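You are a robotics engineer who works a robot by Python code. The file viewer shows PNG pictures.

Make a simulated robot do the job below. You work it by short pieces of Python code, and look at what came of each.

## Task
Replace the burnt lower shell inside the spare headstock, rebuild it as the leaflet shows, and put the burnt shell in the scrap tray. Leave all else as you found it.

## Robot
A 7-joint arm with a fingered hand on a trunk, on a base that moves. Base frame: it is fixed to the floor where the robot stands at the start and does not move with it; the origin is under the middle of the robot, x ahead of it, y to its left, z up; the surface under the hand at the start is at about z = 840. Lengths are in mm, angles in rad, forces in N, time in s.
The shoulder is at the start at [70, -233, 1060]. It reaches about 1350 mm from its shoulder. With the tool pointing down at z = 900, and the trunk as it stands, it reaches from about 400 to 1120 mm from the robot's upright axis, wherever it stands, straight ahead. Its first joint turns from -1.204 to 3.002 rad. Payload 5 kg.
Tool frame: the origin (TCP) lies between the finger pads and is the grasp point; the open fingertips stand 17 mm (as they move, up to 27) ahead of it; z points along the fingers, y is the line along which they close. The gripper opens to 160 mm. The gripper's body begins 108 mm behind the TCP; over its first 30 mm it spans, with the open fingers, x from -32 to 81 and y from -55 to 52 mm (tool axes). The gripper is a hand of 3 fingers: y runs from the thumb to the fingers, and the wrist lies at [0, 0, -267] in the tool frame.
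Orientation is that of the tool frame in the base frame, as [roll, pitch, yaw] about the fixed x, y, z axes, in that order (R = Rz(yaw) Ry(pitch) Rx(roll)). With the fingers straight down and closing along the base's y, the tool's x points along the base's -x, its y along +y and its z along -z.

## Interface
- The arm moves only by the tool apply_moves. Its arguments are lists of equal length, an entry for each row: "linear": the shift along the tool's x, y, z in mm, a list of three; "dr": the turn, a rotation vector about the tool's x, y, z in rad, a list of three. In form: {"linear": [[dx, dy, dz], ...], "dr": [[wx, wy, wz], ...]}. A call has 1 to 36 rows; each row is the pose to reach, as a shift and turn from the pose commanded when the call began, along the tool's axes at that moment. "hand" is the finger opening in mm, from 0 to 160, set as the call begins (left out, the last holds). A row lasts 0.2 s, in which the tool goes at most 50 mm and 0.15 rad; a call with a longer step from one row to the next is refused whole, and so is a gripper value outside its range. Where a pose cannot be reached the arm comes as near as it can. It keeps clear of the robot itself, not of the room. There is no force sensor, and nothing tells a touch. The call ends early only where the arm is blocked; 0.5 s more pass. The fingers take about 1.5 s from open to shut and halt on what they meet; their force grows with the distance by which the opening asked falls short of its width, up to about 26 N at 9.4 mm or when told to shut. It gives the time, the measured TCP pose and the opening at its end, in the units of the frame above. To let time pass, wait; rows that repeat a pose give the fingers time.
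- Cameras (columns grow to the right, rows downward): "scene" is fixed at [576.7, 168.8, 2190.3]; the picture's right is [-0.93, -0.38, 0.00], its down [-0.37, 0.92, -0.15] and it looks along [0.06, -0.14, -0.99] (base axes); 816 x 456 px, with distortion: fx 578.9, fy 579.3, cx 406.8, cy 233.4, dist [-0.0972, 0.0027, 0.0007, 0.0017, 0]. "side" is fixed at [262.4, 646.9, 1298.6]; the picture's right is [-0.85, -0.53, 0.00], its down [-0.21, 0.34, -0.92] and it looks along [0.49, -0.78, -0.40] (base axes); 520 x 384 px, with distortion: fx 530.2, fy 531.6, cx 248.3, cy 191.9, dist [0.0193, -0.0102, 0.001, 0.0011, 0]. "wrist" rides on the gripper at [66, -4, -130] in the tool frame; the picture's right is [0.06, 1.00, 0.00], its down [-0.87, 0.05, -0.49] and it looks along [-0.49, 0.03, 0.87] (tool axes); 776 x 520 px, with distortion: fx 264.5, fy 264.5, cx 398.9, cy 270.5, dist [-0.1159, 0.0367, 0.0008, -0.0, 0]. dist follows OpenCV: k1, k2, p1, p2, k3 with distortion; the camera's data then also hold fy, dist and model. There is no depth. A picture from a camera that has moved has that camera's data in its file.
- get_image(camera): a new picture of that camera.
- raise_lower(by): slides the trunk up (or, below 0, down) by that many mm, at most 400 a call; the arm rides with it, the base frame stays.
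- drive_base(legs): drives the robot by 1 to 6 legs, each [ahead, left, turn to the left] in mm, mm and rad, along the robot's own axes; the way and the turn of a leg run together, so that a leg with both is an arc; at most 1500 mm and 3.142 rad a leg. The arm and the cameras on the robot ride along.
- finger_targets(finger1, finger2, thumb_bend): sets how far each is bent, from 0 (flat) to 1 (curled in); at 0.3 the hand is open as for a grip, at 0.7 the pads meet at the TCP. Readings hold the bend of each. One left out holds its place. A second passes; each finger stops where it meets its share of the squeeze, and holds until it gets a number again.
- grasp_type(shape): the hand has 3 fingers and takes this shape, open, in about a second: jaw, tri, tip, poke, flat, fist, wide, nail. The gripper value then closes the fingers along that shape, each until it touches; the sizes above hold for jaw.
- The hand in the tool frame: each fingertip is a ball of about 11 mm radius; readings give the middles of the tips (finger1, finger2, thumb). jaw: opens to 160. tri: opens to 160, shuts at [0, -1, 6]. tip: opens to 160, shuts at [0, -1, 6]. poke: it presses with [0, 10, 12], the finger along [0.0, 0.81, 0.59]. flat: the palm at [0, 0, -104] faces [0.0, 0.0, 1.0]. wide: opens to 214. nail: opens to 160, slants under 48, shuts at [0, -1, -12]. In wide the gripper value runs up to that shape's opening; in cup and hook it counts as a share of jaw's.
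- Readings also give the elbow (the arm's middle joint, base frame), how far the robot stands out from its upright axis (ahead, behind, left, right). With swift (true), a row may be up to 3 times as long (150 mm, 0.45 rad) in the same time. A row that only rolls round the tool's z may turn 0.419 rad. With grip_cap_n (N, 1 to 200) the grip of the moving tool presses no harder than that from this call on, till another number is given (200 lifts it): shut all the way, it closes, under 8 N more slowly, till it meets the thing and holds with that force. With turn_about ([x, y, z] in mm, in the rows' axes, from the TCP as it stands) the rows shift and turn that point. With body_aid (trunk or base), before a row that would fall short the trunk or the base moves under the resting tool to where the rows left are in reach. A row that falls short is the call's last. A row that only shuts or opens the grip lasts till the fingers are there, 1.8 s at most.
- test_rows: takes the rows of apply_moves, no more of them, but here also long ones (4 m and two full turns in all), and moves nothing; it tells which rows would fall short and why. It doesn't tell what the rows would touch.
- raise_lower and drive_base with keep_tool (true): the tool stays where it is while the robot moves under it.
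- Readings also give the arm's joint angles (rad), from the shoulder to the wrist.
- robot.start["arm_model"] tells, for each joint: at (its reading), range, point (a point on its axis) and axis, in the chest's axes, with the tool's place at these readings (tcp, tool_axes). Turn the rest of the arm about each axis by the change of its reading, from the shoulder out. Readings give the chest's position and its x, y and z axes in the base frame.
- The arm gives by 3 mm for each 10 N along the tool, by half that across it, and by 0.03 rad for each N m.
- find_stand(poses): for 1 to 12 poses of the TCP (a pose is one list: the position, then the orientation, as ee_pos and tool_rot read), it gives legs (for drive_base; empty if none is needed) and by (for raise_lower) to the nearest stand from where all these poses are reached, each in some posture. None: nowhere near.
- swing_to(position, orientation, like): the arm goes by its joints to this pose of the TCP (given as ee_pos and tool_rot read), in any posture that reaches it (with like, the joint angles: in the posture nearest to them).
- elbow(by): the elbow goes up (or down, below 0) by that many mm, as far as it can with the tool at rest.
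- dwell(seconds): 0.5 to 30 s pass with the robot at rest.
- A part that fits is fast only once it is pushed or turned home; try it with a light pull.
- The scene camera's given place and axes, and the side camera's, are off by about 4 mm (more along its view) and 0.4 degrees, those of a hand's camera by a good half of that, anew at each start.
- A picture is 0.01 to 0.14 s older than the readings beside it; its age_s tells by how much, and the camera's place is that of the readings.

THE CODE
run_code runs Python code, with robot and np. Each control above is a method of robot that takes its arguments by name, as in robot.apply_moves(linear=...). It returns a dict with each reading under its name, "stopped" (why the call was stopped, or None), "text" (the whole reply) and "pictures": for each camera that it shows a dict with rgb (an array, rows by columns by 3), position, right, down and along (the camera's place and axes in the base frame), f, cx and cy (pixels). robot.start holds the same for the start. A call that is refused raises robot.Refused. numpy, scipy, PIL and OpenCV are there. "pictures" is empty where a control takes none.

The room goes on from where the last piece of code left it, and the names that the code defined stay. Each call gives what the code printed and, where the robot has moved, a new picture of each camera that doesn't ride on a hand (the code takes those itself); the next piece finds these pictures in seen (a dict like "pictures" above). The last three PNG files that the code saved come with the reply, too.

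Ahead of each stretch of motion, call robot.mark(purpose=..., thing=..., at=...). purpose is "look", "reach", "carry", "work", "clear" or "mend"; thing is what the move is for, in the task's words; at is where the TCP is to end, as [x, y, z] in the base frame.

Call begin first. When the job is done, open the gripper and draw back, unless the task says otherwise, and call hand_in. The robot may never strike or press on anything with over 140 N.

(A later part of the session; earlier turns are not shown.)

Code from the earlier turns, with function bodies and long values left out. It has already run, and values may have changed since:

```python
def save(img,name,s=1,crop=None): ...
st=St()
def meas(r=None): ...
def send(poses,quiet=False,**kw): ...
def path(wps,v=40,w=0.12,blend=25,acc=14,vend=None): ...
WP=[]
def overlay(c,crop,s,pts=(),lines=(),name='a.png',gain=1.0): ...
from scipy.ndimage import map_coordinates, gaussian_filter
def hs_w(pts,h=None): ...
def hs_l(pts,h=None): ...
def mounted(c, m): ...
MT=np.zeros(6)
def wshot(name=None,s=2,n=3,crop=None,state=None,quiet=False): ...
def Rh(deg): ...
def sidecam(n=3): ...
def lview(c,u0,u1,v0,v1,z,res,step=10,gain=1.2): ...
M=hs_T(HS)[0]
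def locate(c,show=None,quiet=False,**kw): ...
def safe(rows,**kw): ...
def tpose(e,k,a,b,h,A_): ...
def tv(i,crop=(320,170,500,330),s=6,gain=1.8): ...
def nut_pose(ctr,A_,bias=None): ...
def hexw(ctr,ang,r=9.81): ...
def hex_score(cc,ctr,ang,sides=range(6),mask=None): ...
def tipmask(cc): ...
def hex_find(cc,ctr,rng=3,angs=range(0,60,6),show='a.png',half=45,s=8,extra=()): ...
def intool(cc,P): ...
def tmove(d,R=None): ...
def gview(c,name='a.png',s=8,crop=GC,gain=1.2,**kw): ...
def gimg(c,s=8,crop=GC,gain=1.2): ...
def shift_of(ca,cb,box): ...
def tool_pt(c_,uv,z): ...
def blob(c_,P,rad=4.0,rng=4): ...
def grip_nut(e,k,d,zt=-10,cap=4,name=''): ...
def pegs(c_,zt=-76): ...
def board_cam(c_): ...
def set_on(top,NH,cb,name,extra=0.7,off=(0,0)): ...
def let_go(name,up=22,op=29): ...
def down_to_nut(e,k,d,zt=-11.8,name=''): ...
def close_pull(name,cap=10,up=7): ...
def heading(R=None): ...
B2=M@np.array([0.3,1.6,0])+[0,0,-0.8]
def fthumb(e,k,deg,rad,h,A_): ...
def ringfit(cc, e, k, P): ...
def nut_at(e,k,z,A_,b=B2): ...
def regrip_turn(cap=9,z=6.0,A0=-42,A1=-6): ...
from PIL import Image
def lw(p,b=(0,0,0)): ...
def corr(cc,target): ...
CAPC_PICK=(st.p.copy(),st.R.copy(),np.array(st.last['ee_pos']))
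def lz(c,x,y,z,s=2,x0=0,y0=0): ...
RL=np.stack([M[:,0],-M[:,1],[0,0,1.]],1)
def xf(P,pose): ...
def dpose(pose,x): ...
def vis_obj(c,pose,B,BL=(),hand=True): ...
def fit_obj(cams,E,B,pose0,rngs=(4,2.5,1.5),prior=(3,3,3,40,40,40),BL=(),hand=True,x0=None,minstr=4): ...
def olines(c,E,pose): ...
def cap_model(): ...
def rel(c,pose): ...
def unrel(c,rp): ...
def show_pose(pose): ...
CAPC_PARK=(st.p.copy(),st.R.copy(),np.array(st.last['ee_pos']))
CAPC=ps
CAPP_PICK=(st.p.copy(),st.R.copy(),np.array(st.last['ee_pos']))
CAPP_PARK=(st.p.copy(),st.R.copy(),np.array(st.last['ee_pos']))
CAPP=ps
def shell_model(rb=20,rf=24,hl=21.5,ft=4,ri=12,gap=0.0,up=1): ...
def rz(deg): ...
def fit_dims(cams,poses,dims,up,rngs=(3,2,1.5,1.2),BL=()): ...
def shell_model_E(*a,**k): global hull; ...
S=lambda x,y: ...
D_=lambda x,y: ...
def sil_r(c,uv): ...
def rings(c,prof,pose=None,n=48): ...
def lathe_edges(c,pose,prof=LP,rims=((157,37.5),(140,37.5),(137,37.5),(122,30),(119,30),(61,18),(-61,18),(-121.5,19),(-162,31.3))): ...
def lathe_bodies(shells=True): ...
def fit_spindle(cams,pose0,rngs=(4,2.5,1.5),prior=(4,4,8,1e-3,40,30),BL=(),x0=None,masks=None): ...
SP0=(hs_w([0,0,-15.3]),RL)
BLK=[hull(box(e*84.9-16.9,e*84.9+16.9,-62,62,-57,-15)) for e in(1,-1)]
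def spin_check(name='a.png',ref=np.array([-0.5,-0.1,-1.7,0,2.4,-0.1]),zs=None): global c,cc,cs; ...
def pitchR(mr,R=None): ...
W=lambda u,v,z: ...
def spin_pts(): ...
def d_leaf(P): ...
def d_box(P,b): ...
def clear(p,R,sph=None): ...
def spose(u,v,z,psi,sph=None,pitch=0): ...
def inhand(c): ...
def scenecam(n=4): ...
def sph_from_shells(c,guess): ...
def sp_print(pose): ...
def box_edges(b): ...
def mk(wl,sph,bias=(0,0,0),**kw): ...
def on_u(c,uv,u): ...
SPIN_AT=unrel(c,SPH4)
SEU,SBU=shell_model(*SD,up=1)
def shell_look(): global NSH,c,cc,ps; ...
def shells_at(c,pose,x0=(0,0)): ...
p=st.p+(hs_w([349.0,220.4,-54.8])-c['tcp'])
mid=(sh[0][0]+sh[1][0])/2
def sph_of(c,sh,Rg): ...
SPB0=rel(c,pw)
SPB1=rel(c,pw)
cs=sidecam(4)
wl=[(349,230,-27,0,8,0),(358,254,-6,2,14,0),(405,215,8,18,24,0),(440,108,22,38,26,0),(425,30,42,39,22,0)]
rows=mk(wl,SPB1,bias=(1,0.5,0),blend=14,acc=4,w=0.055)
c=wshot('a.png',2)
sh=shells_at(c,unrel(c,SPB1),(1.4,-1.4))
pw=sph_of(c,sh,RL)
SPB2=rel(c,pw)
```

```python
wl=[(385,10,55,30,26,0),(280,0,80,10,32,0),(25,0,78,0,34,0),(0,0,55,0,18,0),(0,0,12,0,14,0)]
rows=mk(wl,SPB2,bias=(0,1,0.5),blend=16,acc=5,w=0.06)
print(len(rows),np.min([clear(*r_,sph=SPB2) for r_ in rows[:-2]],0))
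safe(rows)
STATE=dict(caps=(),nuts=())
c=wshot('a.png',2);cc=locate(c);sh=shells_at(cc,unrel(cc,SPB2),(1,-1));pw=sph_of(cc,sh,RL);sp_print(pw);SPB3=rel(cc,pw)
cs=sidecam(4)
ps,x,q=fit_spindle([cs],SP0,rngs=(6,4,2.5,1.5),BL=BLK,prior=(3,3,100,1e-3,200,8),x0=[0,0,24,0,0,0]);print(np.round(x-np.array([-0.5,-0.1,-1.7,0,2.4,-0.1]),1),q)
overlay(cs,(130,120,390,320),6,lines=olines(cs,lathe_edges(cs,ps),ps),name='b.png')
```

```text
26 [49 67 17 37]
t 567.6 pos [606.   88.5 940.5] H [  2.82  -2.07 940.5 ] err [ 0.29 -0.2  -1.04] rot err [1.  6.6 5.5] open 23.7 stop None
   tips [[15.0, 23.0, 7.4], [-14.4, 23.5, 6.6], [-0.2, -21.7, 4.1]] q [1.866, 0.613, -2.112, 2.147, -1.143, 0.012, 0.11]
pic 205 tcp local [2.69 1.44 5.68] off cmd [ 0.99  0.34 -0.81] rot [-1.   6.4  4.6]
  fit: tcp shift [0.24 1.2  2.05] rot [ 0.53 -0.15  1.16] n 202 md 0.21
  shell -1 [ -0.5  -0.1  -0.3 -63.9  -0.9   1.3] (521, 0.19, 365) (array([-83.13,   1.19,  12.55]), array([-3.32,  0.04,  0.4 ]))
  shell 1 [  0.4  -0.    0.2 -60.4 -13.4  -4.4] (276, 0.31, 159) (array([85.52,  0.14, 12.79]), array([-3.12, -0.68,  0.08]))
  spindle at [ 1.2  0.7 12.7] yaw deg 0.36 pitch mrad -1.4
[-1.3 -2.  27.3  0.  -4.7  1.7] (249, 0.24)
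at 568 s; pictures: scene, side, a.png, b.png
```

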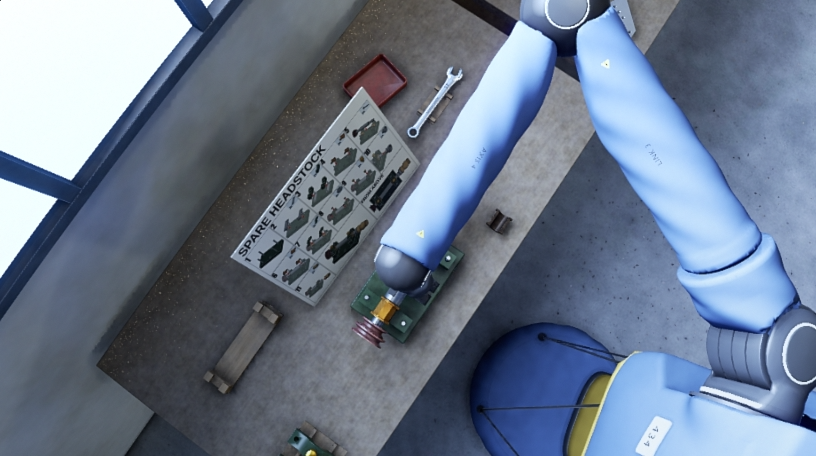

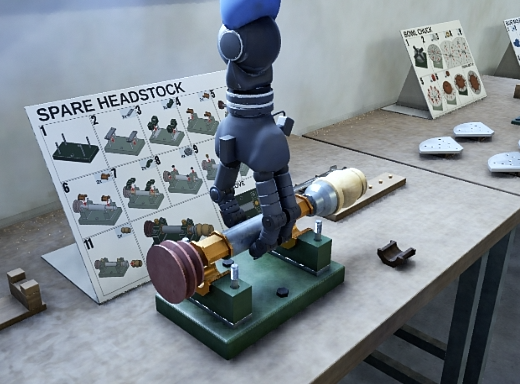

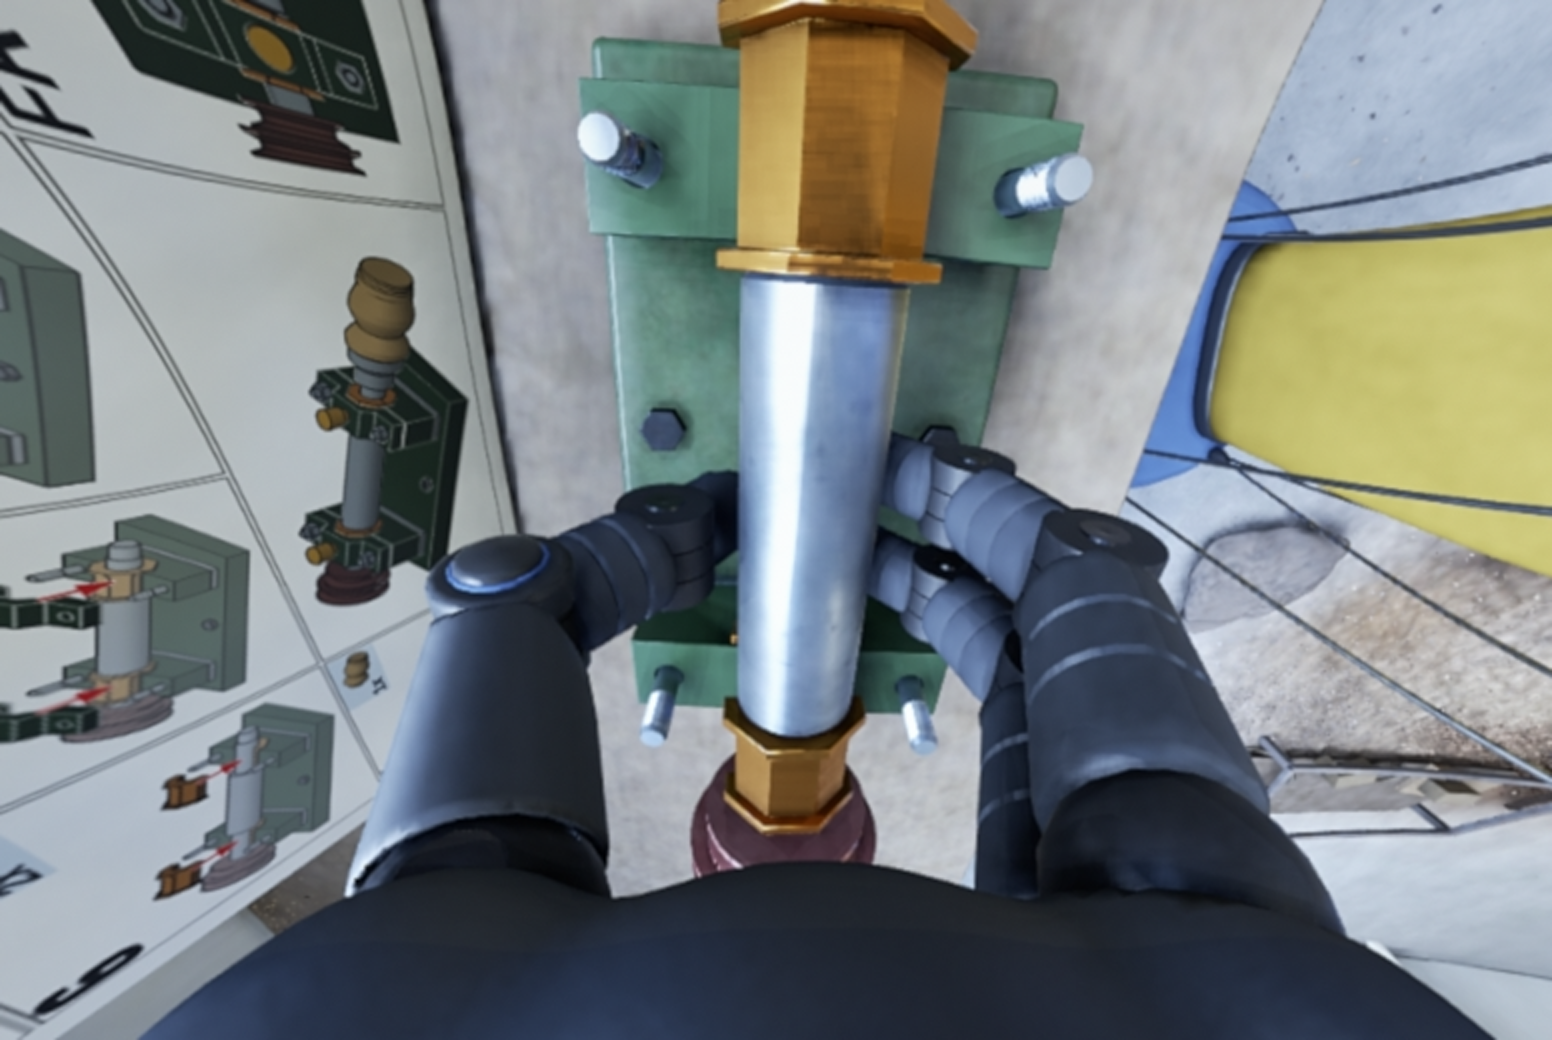

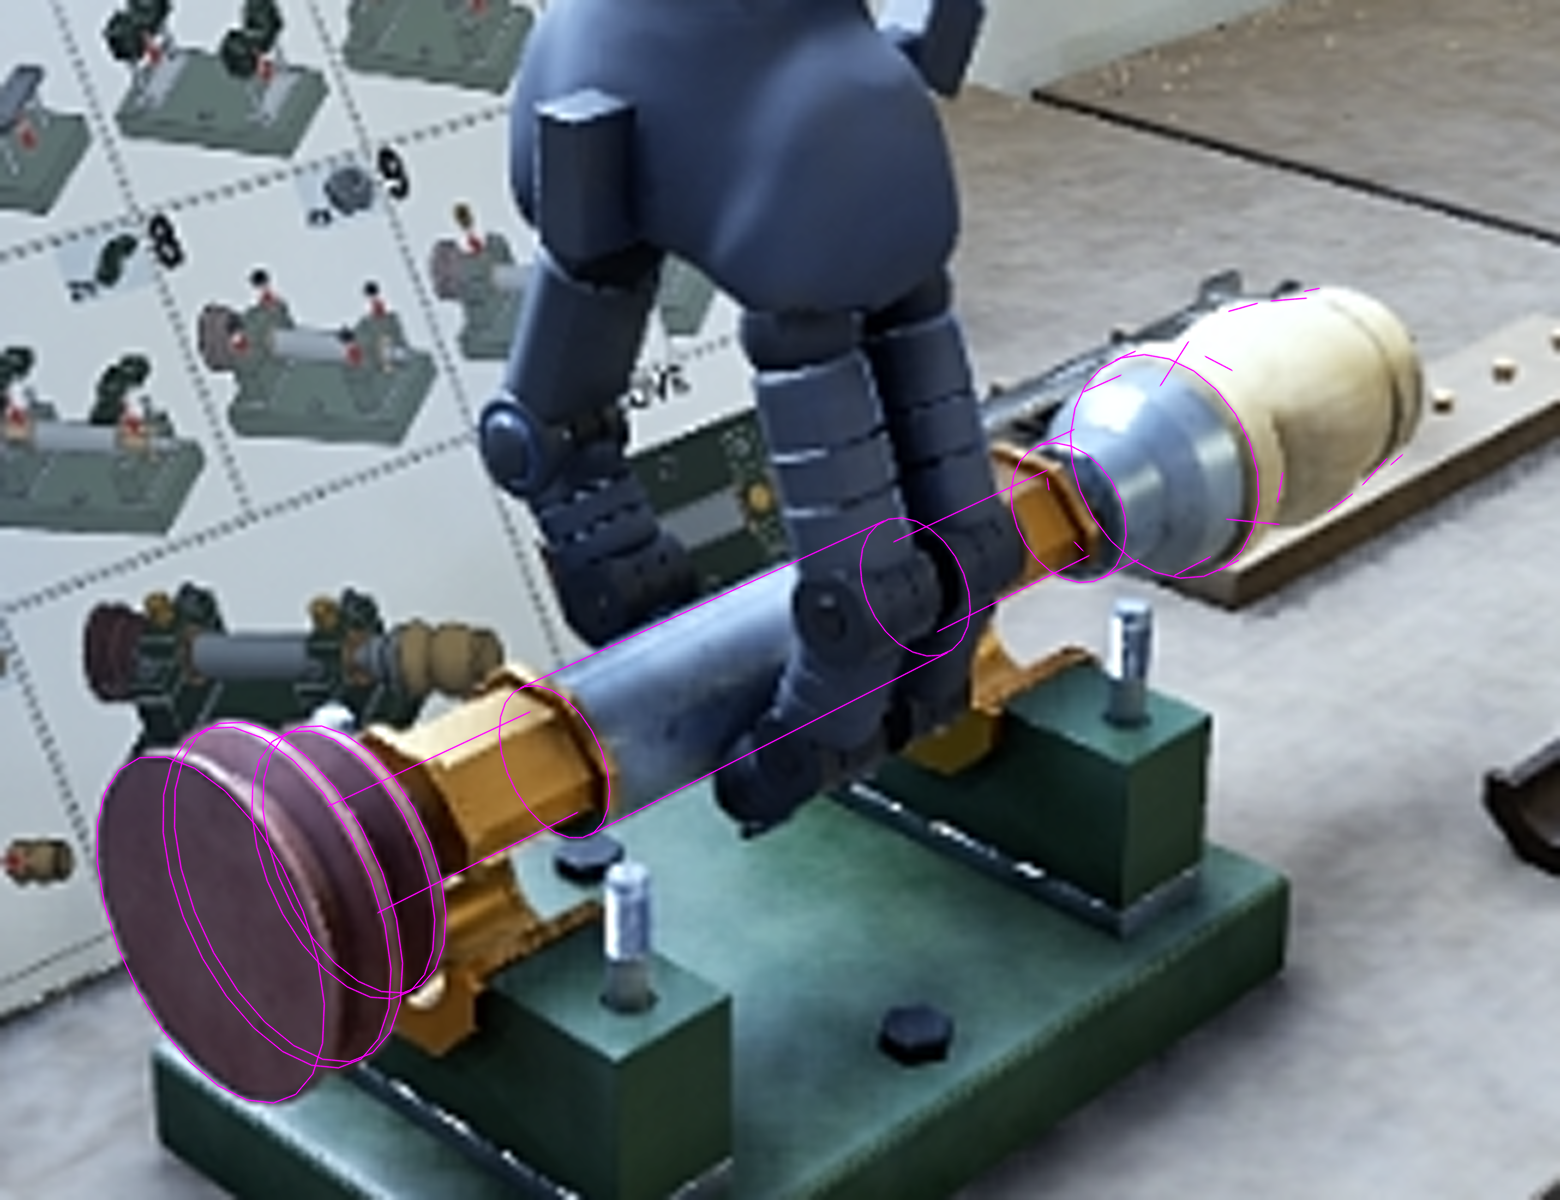

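```python
def crest(c,zax,name):
    ims=[]
    for u0 in(-75,):
        im=np.array(lview(c,u0,u0+25,-12,12,zax+18,0.05,0,gain=1.0));ims.append(im)
    return ims[0]
c167=locate(mounted(WP[167],MT),quiet=True)
a=crest(c167,-15.3,'');b=crest(cc,12.7-1.0,'')
for im in(a,b):
    g=im[200:280].mean((0,2));d=np.gradient(gaussian_filter(g,3));i=d.argmax();j=d[:i].argmin();print('shoulder u',-75+0.05*i,'flange edge (on crest plane)',-75+0.05*j)
Image.fromarray(np.vstack([a,b])).save('a.png')
ov=[]
overlay(cc,(340,330,450,430),10,lines=olines(cc,SEU,sh[1]),name='b.png')
sh167=shells_at(c167,SP0);overlay(c167,(340,330,450,430),10,lines=olines(c167,SEU,sh167[1]),name='c.png')
```

```text
shoulder u -66.55 flange edge (on crest plane) -67.55
shoulder u -65.6 flange edge (on crest plane) -66.3
  shell -1 [ 0.2 -0.8  1.1 -6.6  9.8 -1.4] (594, 0.34, 322) (array([-84.72,   0.8 , -14.17]), array([-0.38,  0.56, -0.08]))
  shell 1 [ 0.4  0.5  0.2  1.  -6.6 -3.8] (265, 0.31, 164) (array([ 85.31,  -0.49, -15.15]), array([ 0.06, -0.38, -0.22]))
at 568 s; pictures: a.png, b.png, c.png
```

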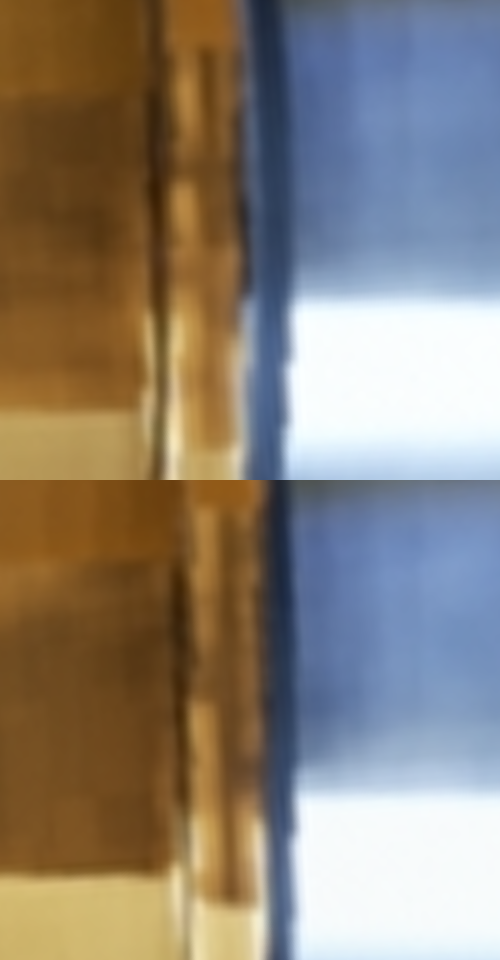

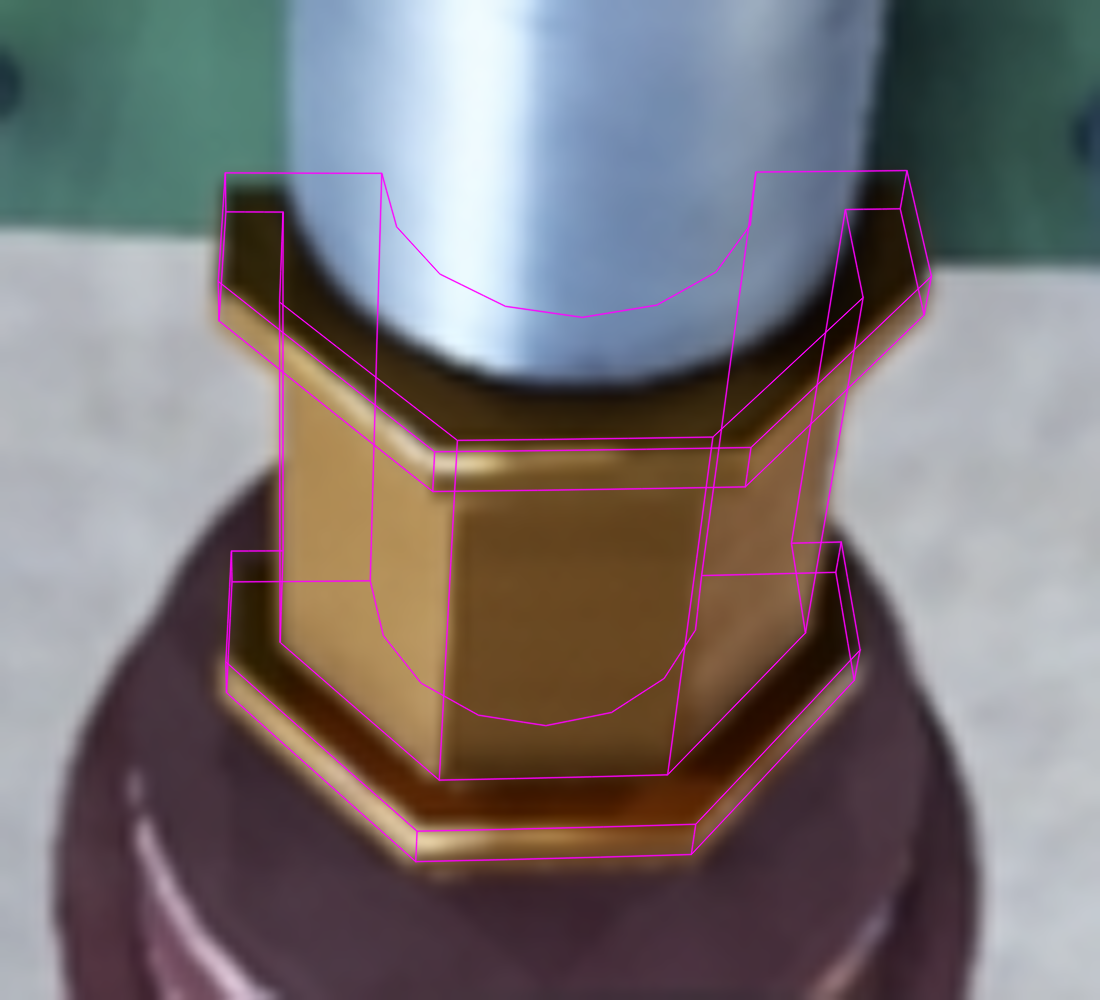

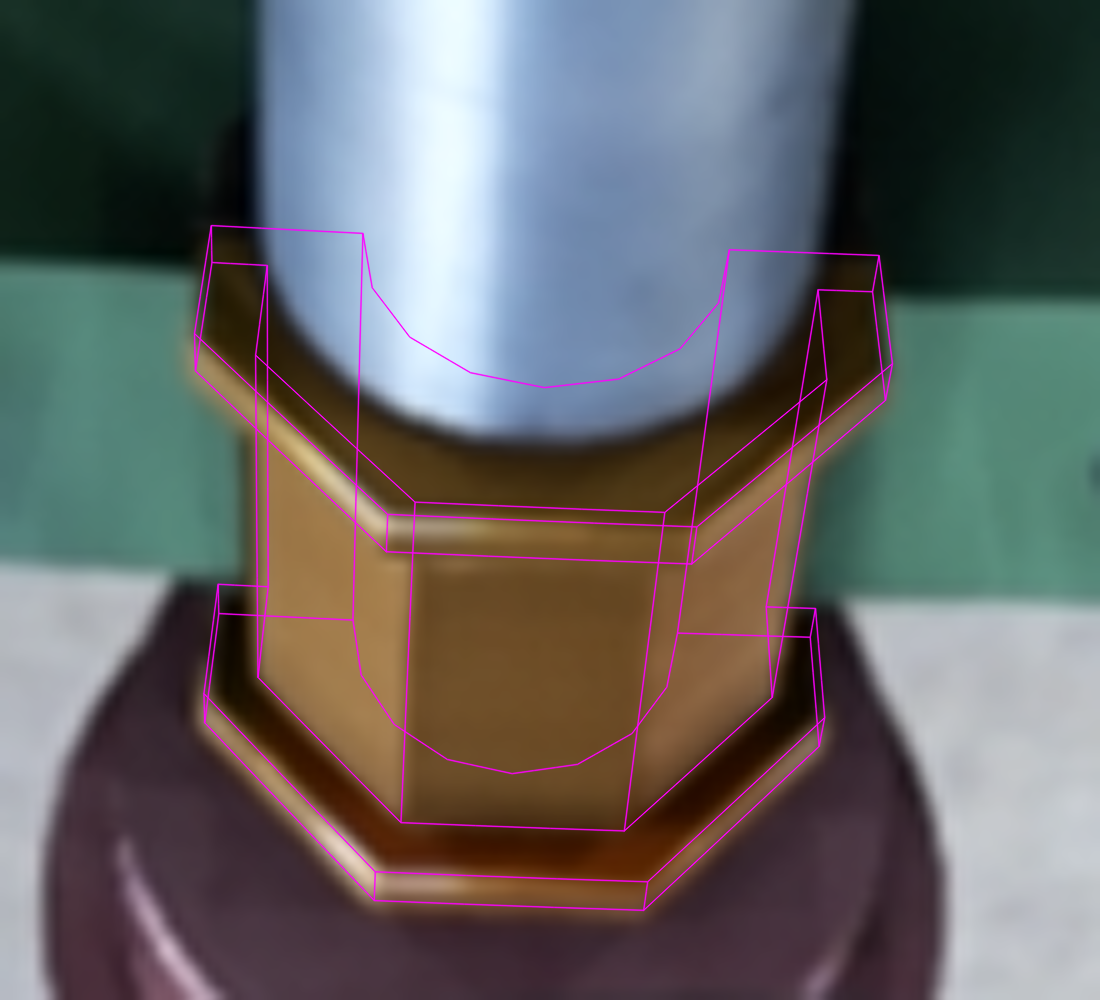

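```python
import inspect
c=wshot('w.png',2);cc=locate(c,spindle=False,uppers=()) if False else None
print(STATE)
print('cmd local',hs_l(st.p),heading(st.R) if callable(heading) else None)
print(SPB3)
sp_print(pw)
s=sidecam() if False else None
```

```text
pic 206 tcp local [2.69 1.44 5.68] off cmd [ 0.99  0.34 -0.81] rot [-1.   6.4  4.6]
{'caps': (), 'nuts': ()}
cmd local [1.7 1.1 6.5] 89.86691116902334
(array([ 1.77,  2.03, -4.91]), array([[-1.  ,  0.  ,  0.01],
       [ 0.  ,  1.  ,  0.01],
       [-0.01,  0.01, -1.  ]]))
  spindle at [ 1.2  0.7 12.7] yaw deg 0.36 pitch mrad -1.4
at 568 s; pictures: w.png
```

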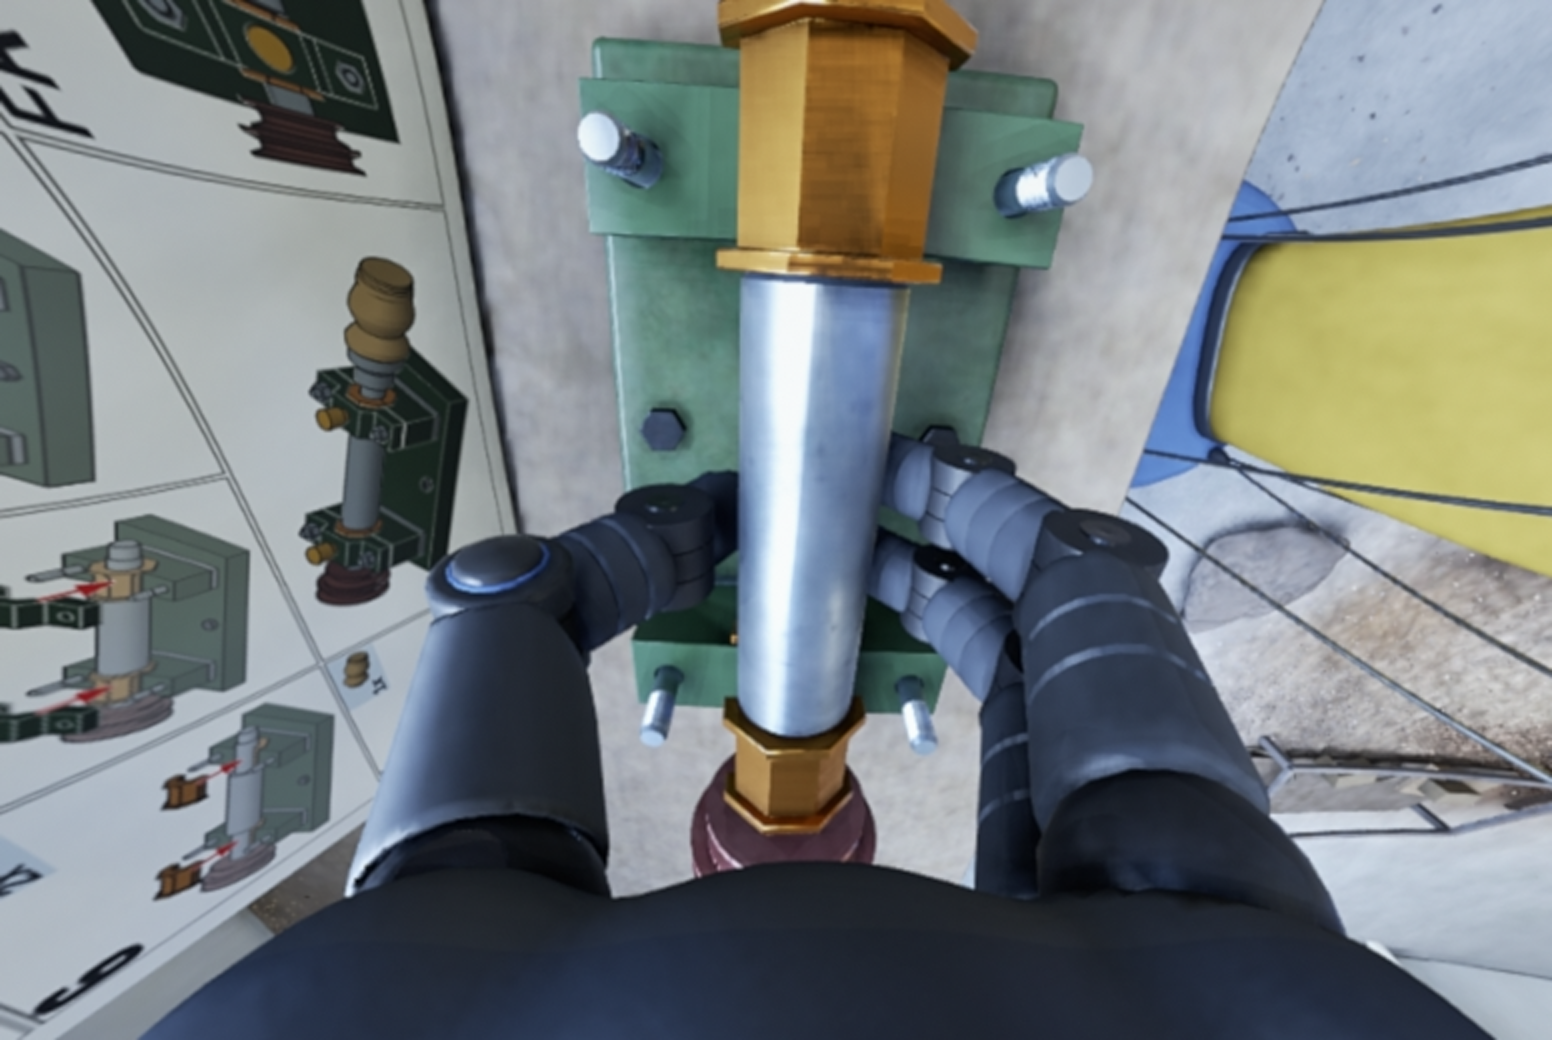

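```python
p0=st.p.copy();R0=st.R.copy()
R1=rz(-0.3)@R0
d1=M@np.array([-1.2,-0.6,-12]);d2=M@np.array([-1.2,-0.6,-25])
robot.mark(purpose='carry',thing='spindle',at=list(map(float,p0+d2)))
rows=path([(p0+d1,R1,6),(p0+d2,R1,4)],v=6,blend=3,acc=3)
print(len(rows))
r=safe(rows)
c=wshot('w.png',2);cc=locate(c,spindle=False,uppers=())
pw=unrel(cc,SPB3);sp_print(pw)
sh=shells_at(cc,pw,(1.5,-0.5))
print('ee-cmd',hs_l(meas()[0])-hs_l(st.p))
```

```text
7
t 569.2 pos [604.8  85.7 915.3] H [ -0.18  -2.62 915.3 ] err [-0.07 -1.96 -1.24] rot err [-1.3 -3.3  3.8] open 23.7 stop None
   tips [[15.0, 23.0, 7.4], [-14.4, 23.5, 6.6], [-0.2, -21.7, 4.1]] q [1.827, 0.611, -2.124, 2.136, -1.129, -0.037, 0.108]
pic 207 tcp local [  0.04   2.1  -18.87] off cmd [-0.47  1.6  -0.36] rot [-3.1 -2.5  3.5]
  fit: tcp shift [0.9  1.42 3.06] rot [ 0.03 -1.08  0.21] n 255 md 0.2
  spindle at [ -0.8   1.5 -10.9] yaw deg -0.06 pitch mrad -1.0
  shell -1 [ -0.9   0.3   0.6 -58.2  11.4  -1.6] (524, 0.18, 379) (array([-85.12,   1.14, -10.38]), array([-3.92,  0.6 , -0.15]))
  shell 1 [ -1.4  -0.3   0.5 -54.6  -2.9  -6.8] (285, 0.34, 157) (array([ 82.21,   1.89, -10.34]), array([-3.71, -0.22, -0.45]))
ee-cmd [-1.93  0.36 -1.24]
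at 569 s; pictures: scene, side, w.png
```

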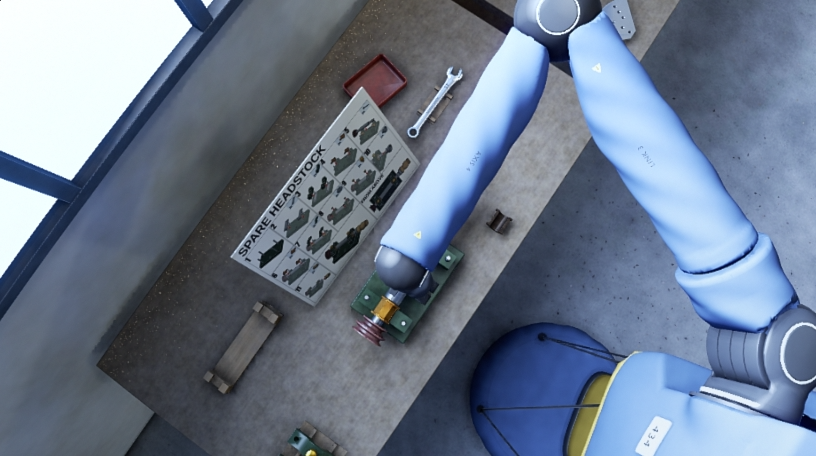

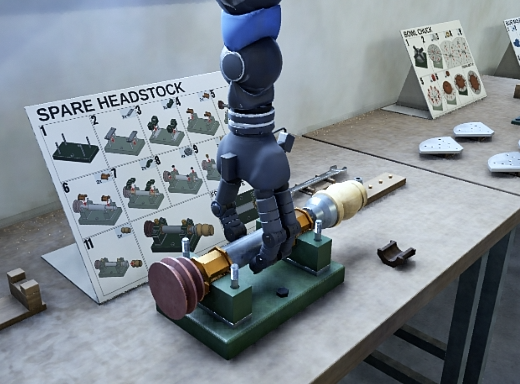

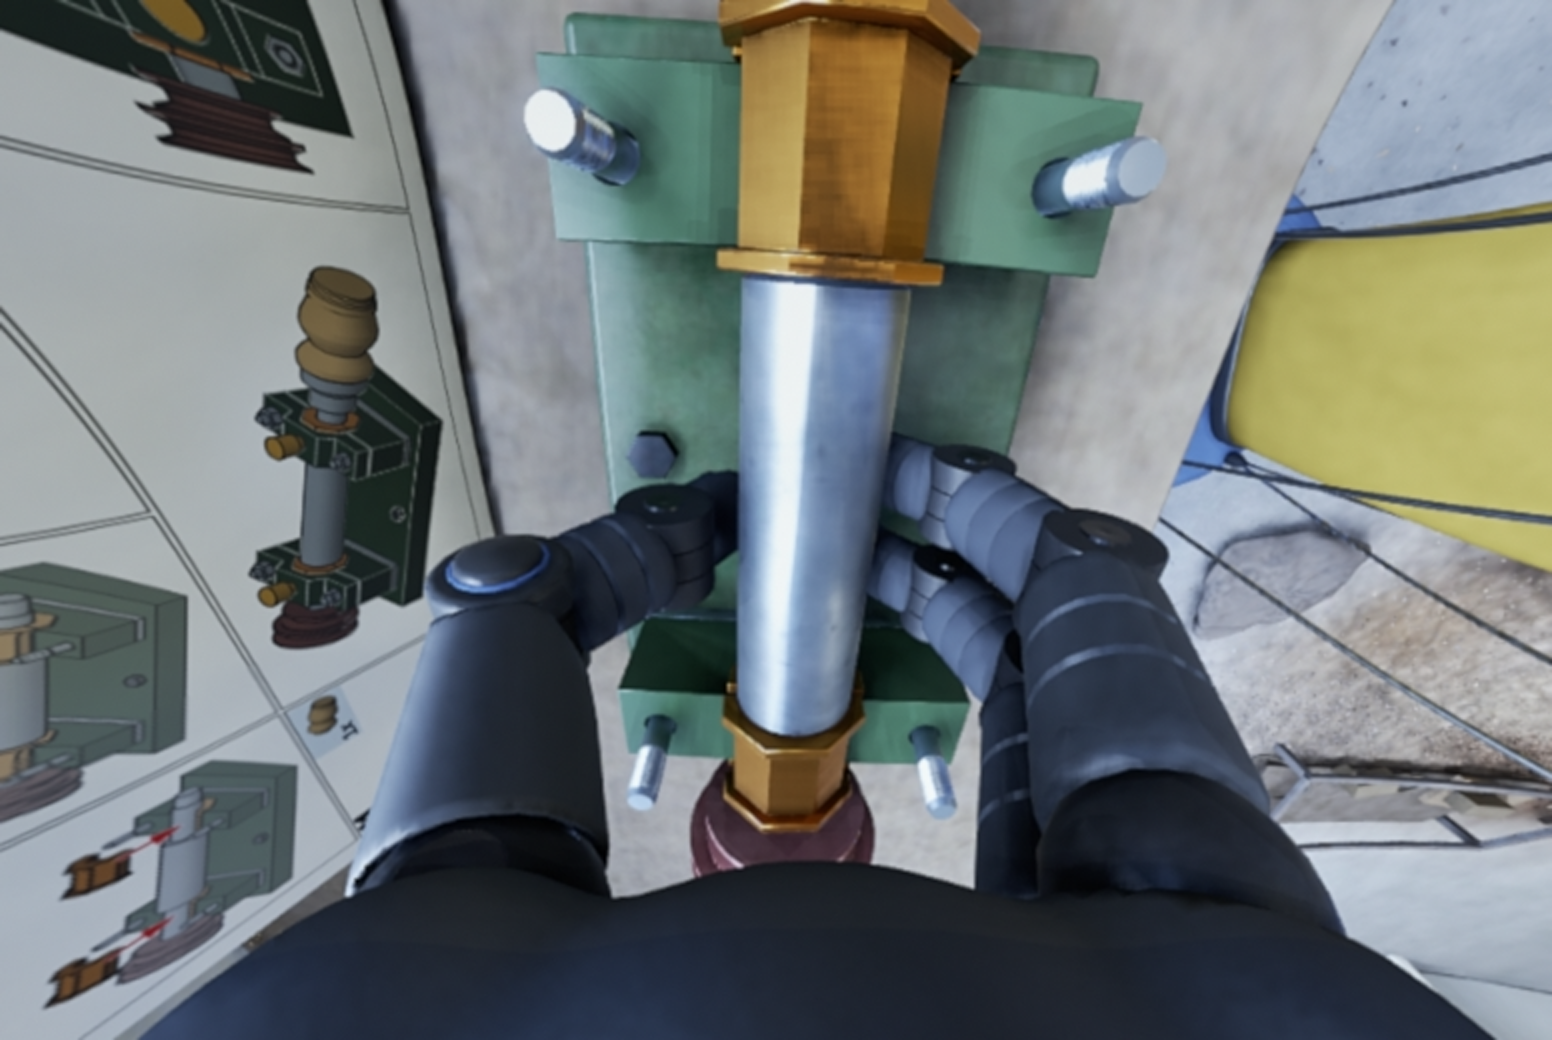

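```python
p0=st.p.copy();R0=st.R.copy()
d=M@np.array([0.9,-1.2,-7.0])
robot.mark(purpose='carry',thing='spindle',at=list(map(float,p0+d)))
rows=[(p0+M@np.array([0.9,-1.2,0])*min(1,(i+1)/2)+M@np.array([0,0,-7.0*(i+1)/5]),R0) for i in range(5)]
r=safe(rows)
c=wshot('w.png',2);cc=locate(c,spindle=False,uppers=())
pw=unrel(cc,SPB3);sp_print(pw)
sh=shells_at(cc,pw,(0.8,-1))
print('ee-cmd',hs_l(meas()[0])-hs_l(st.p))
```

```text
t 570.7 pos [604.9  89.1 911.8] H [  3.16  -3.27 911.8 ] err [1.01 0.3  2.26] rot err [ 0.2 -1.4  5.7] open 23.8 stop None
   tips [[15.0, 23.0, 7.4], [-14.4, 23.5, 6.6], [-0.2, -21.7, 4.1]] q [1.831, 0.606, -2.133, 2.136, -1.121, -0.037, 0.11]
pic 208 tcp local [  2.53   0.53 -23.14] off cmd [1.13 1.23 2.36] rot [ 0.5 -2.4  4.8]
  fit: tcp shift [-0.22  1.05  2.28] rot [-3.2   1.93  2.17] n 262 md 0.2
  spindle at [  0.6  -0.4 -15.9] yaw deg 0.13 pitch mrad -0.6
  shell -1 [-0.5  0.2  1.9  0.9  7.   0.6] (494, 0.16, 349) (array([-84.  ,  -0.45, -14.08]), array([-0.35,  0.36,  0.16]))
  shell 1 [-0.8  0.1  1.3  2.7 -4.9 -6.1] (272, 0.31, 159) (array([ 83.65,  -0.72, -14.61]), array([-0.25, -0.32, -0.22]))
ee-cmd [0.51 0.92 2.26]
at 571 s; pictures: scene, side, w.png
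```

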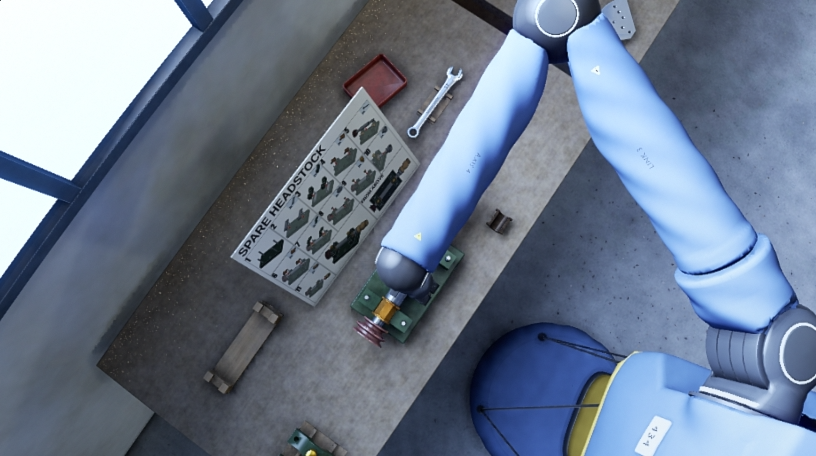

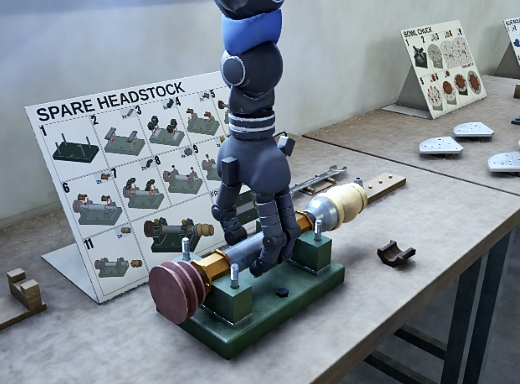

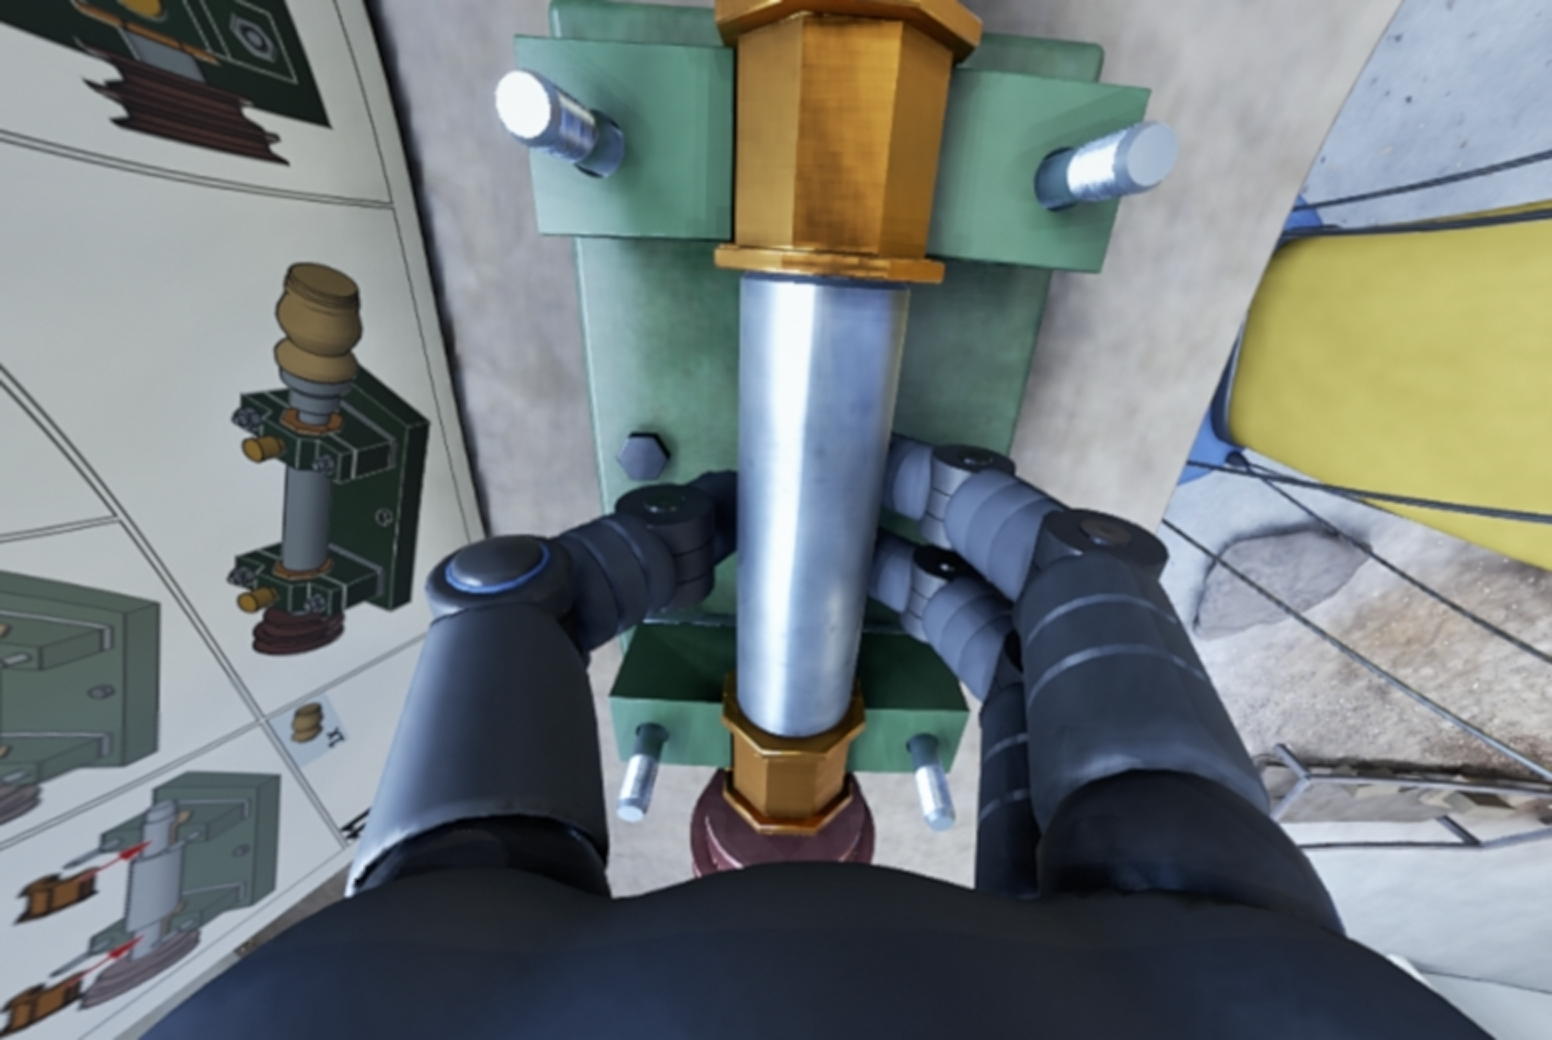

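```python
print(CAPP_PARK[0] if isinstance(CAPP_PARK,tuple) else CAPP_PARK, hs_l(CAPP_PARK[0]),heading(CAPP_PARK[1]))
print(hs_l(CAPP_PICK[0]),heading(CAPP_PICK[1]),hs_l(CAPP_PICK[2]))
print(hs_l(CAPC_PARK[0]),heading(CAPC_PARK[1]))
print(hs_l(CAPC_PICK[0]),heading(CAPC_PICK[1]),hs_l(CAPC_PICK[2]))
print(show_pose(CAPP),show_pose(CAPC))
p0=st.p.copy();R0=st.R.copy()
robot.mark(purpose='clear',thing='spindle',at=list(map(float,lw((85,0,70)))))
r=send([(p0+[0,0,1.5],R0)]*1+[(p0+[0,0,2.5],R0)]*2,hand=60)
rows=path([(lw((1,0,62)),Rh(90),25),(lw((100,0,70),B2),Rh(90),30)],v=25,blend=18)
r=safe(rows)
c=wshot('w.png',2);cc=locate(c)
sh=shells_at(cc,(hs_w([0,0,-15]),RL),(0.8,-1))
```

```text
[648.64 521.94 865.17] [434.05 -49.99 -69.88] 90.0
[85.55 -2.92  0.58] 90.00000000000001 [85.07 -1.57 -1.55]
[502.05 -49.99 -68.18] 90.00000000000001
[-85.36  -0.99   0.16] 90.00000000000001 [-85.17  -0.5   -1.65]
(array([435.63, -49.29, -70.88]), array([-1.4 ,  0.19, -0.71])) (array([500.82, -50.82, -70.54]), array([ 0.13,  0.93, -0.51]))
t 571.8 pos [604.6  88.7 911.4] H [  2.71  -3.47 911.4 ] err [ 0.71 -0.1  -0.64] rot err [-1.7 -1.   5.7] open 57.5 stop None
   tips [[14.4, 39.6, 6.8], [-15.3, 38.9, 5.5], [0.0, -40.8, 5.2]] q [1.827, 0.607, -2.133, 2.133, -1.122, -0.035, 0.106]
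t 574.6 pos [ 625.4  183.4 1003.6] H [  99.66   -3.86 1003.6 ] err [-0.04  0.05 -2.25] rot err [-4.8  1.7 -1.8] open 60.0 stop None
   tips [[15.3, 40.8, 7.2], [-15.3, 39.4, 6.0], [-0.6, -43.0, 4.8]] q [1.922, 0.457, -2.018, 2.087, -1.176, 0.131, 0.23]
pic 209 tcp local [99.63  0.22 69.17] off cmd [ 1.26  0.17 -1.63] rot [-4.3  0.3 -2.4]
  fit: tcp shift [-0.7   1.51  1.73] rot [-0.33 -1.85  0.1 ] n 116 md 0.27
Traceback (most recent call last):
  File "code227", line 12, in shells_at
    r_=fit_obj(c,SEU,SBU,(pose[0]+pose[1]@np.array([e*84.9+du,0,0]),pose[1]),rngs=(5,3,2,1.5),prior=(3,3,3,100,8,10),x0=[0,0,dz,0,0,0])
  File "code182", line 22, in fit_obj
    s=least_squares(lambda x:np.concatenate([rob(res(x),rg*.25)/0.7,x/prior]),x);x=s.x
  File "code182", line 22, in <lambda>
    s=least_squares(lambda x:np.concatenate([rob(res(x),rg*.25)/0.7,x/prior]),x);x=s.x
                                                 ~~~^^^
  File "code182", line 21, in res
    def res(x): return np.concatenate([((proj(c_,xf(P,dpose(pose0,x)))-uv)*nr).sum(1) for c_,P,uv,nr in obs if len(P)])
                       ~~~~~~~~~~~~~~^^^^^^^^^^^^^^^^^^^^^^^^^^^^^^^^^^^^^^^^^^^^^^^^^^^^^^^^^^^^^^^^^^^^^^^^^^^^^^^^^^
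ValueError: need at least one array to concatenate
at 575 s; pictures: scene, side, w.png
```

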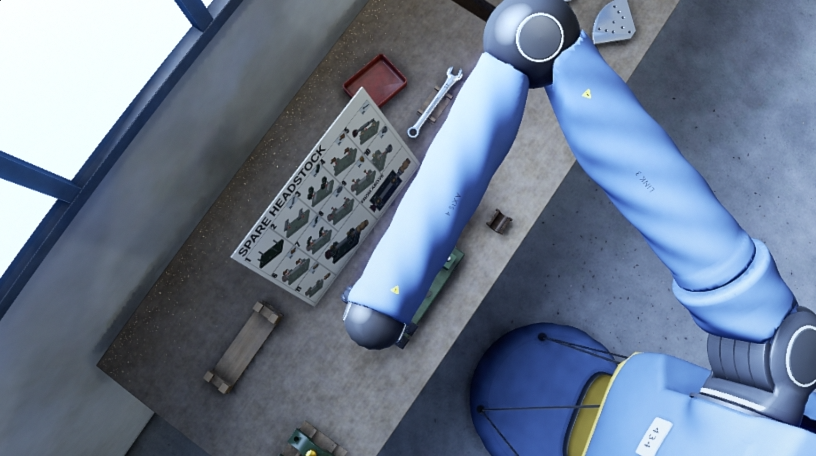

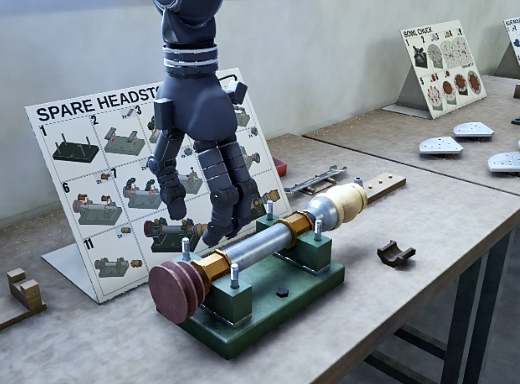

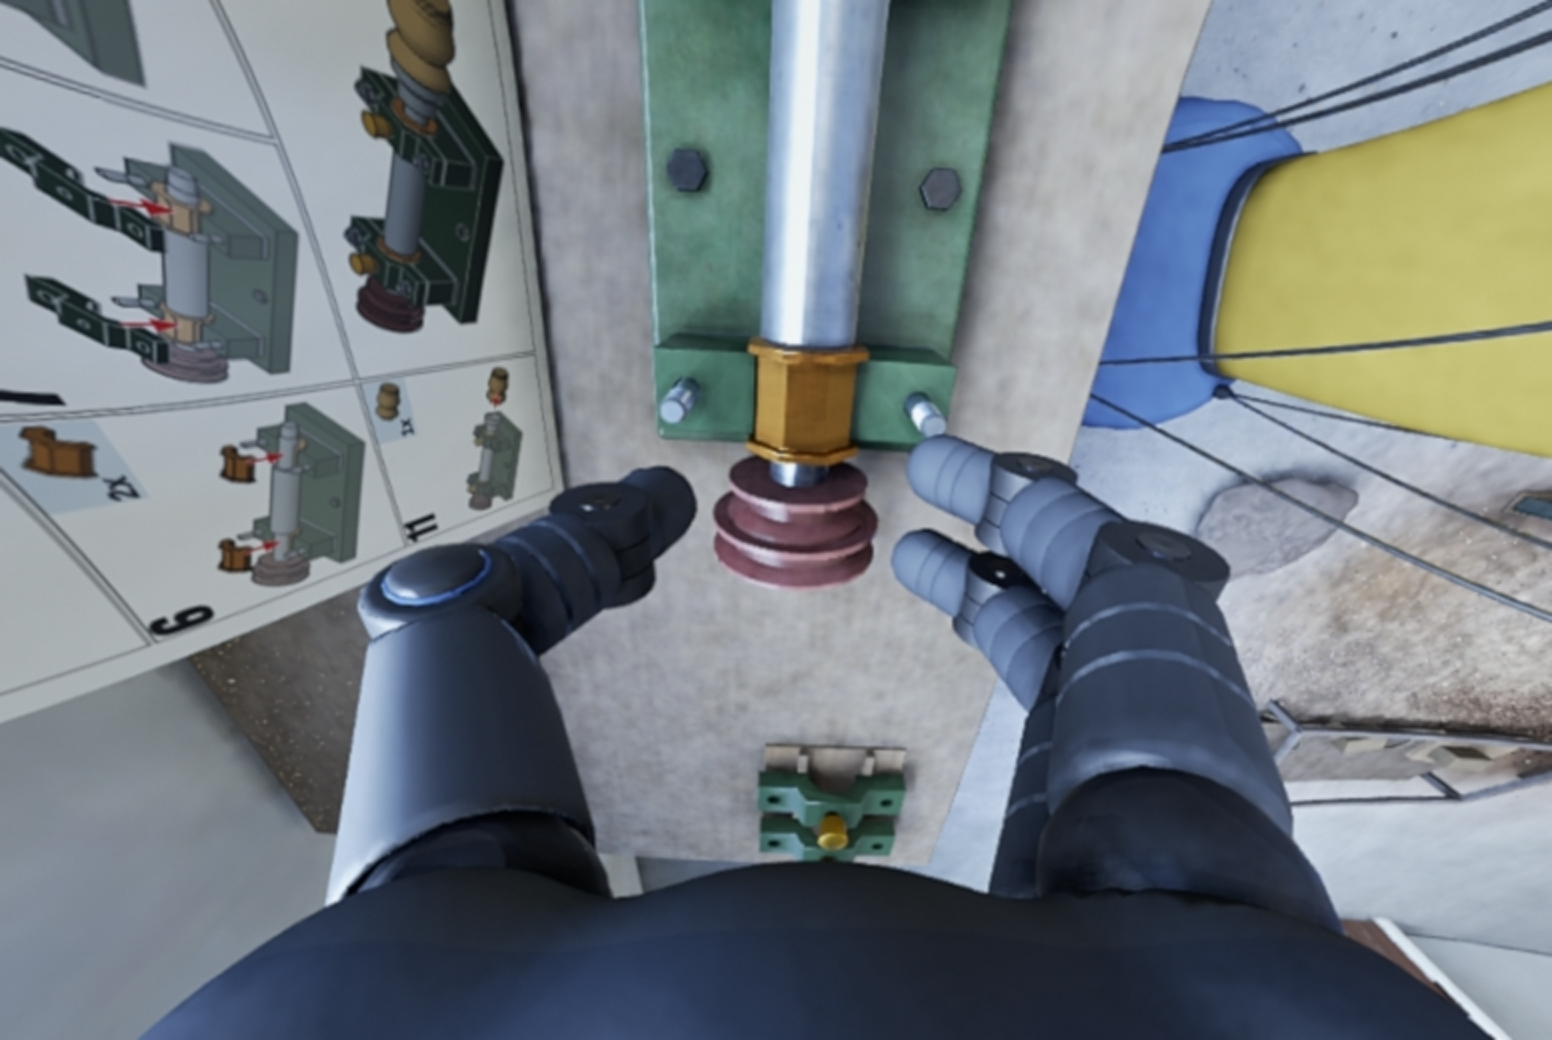

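```python
def shell_one(cc,e,du=0):
    best=None
    for dz in(0,-2,2):
        r_=fit_obj(cc,SEU,SBU,(hs_w([e*84.9+du,0,-15]),RL),rngs=(5,3,2,1.5),prior=(3,3,1.0,100,8,10),x0=[0,0,dz*.3,0,0,0])
        if best is None or r_[2][2]>best[2][2]: best=r_
    print('  shell',e,np.round(best[1],1),best[2],show_pose(best[0]));return best[0]
sP=shell_one(cc,1,-1)
save(c['rgb'],'a.png',8,(320,150,490,250))
```

```text
shell 1 [ 0.1  0.2  0.  -9.3  4.8 -2.5] (252, 0.22, 171) (array([ 83.97,  -0.16, -14.97]), array([-0.53,  0.28, -0.14]))
at 575 s; pictures: a.png
```

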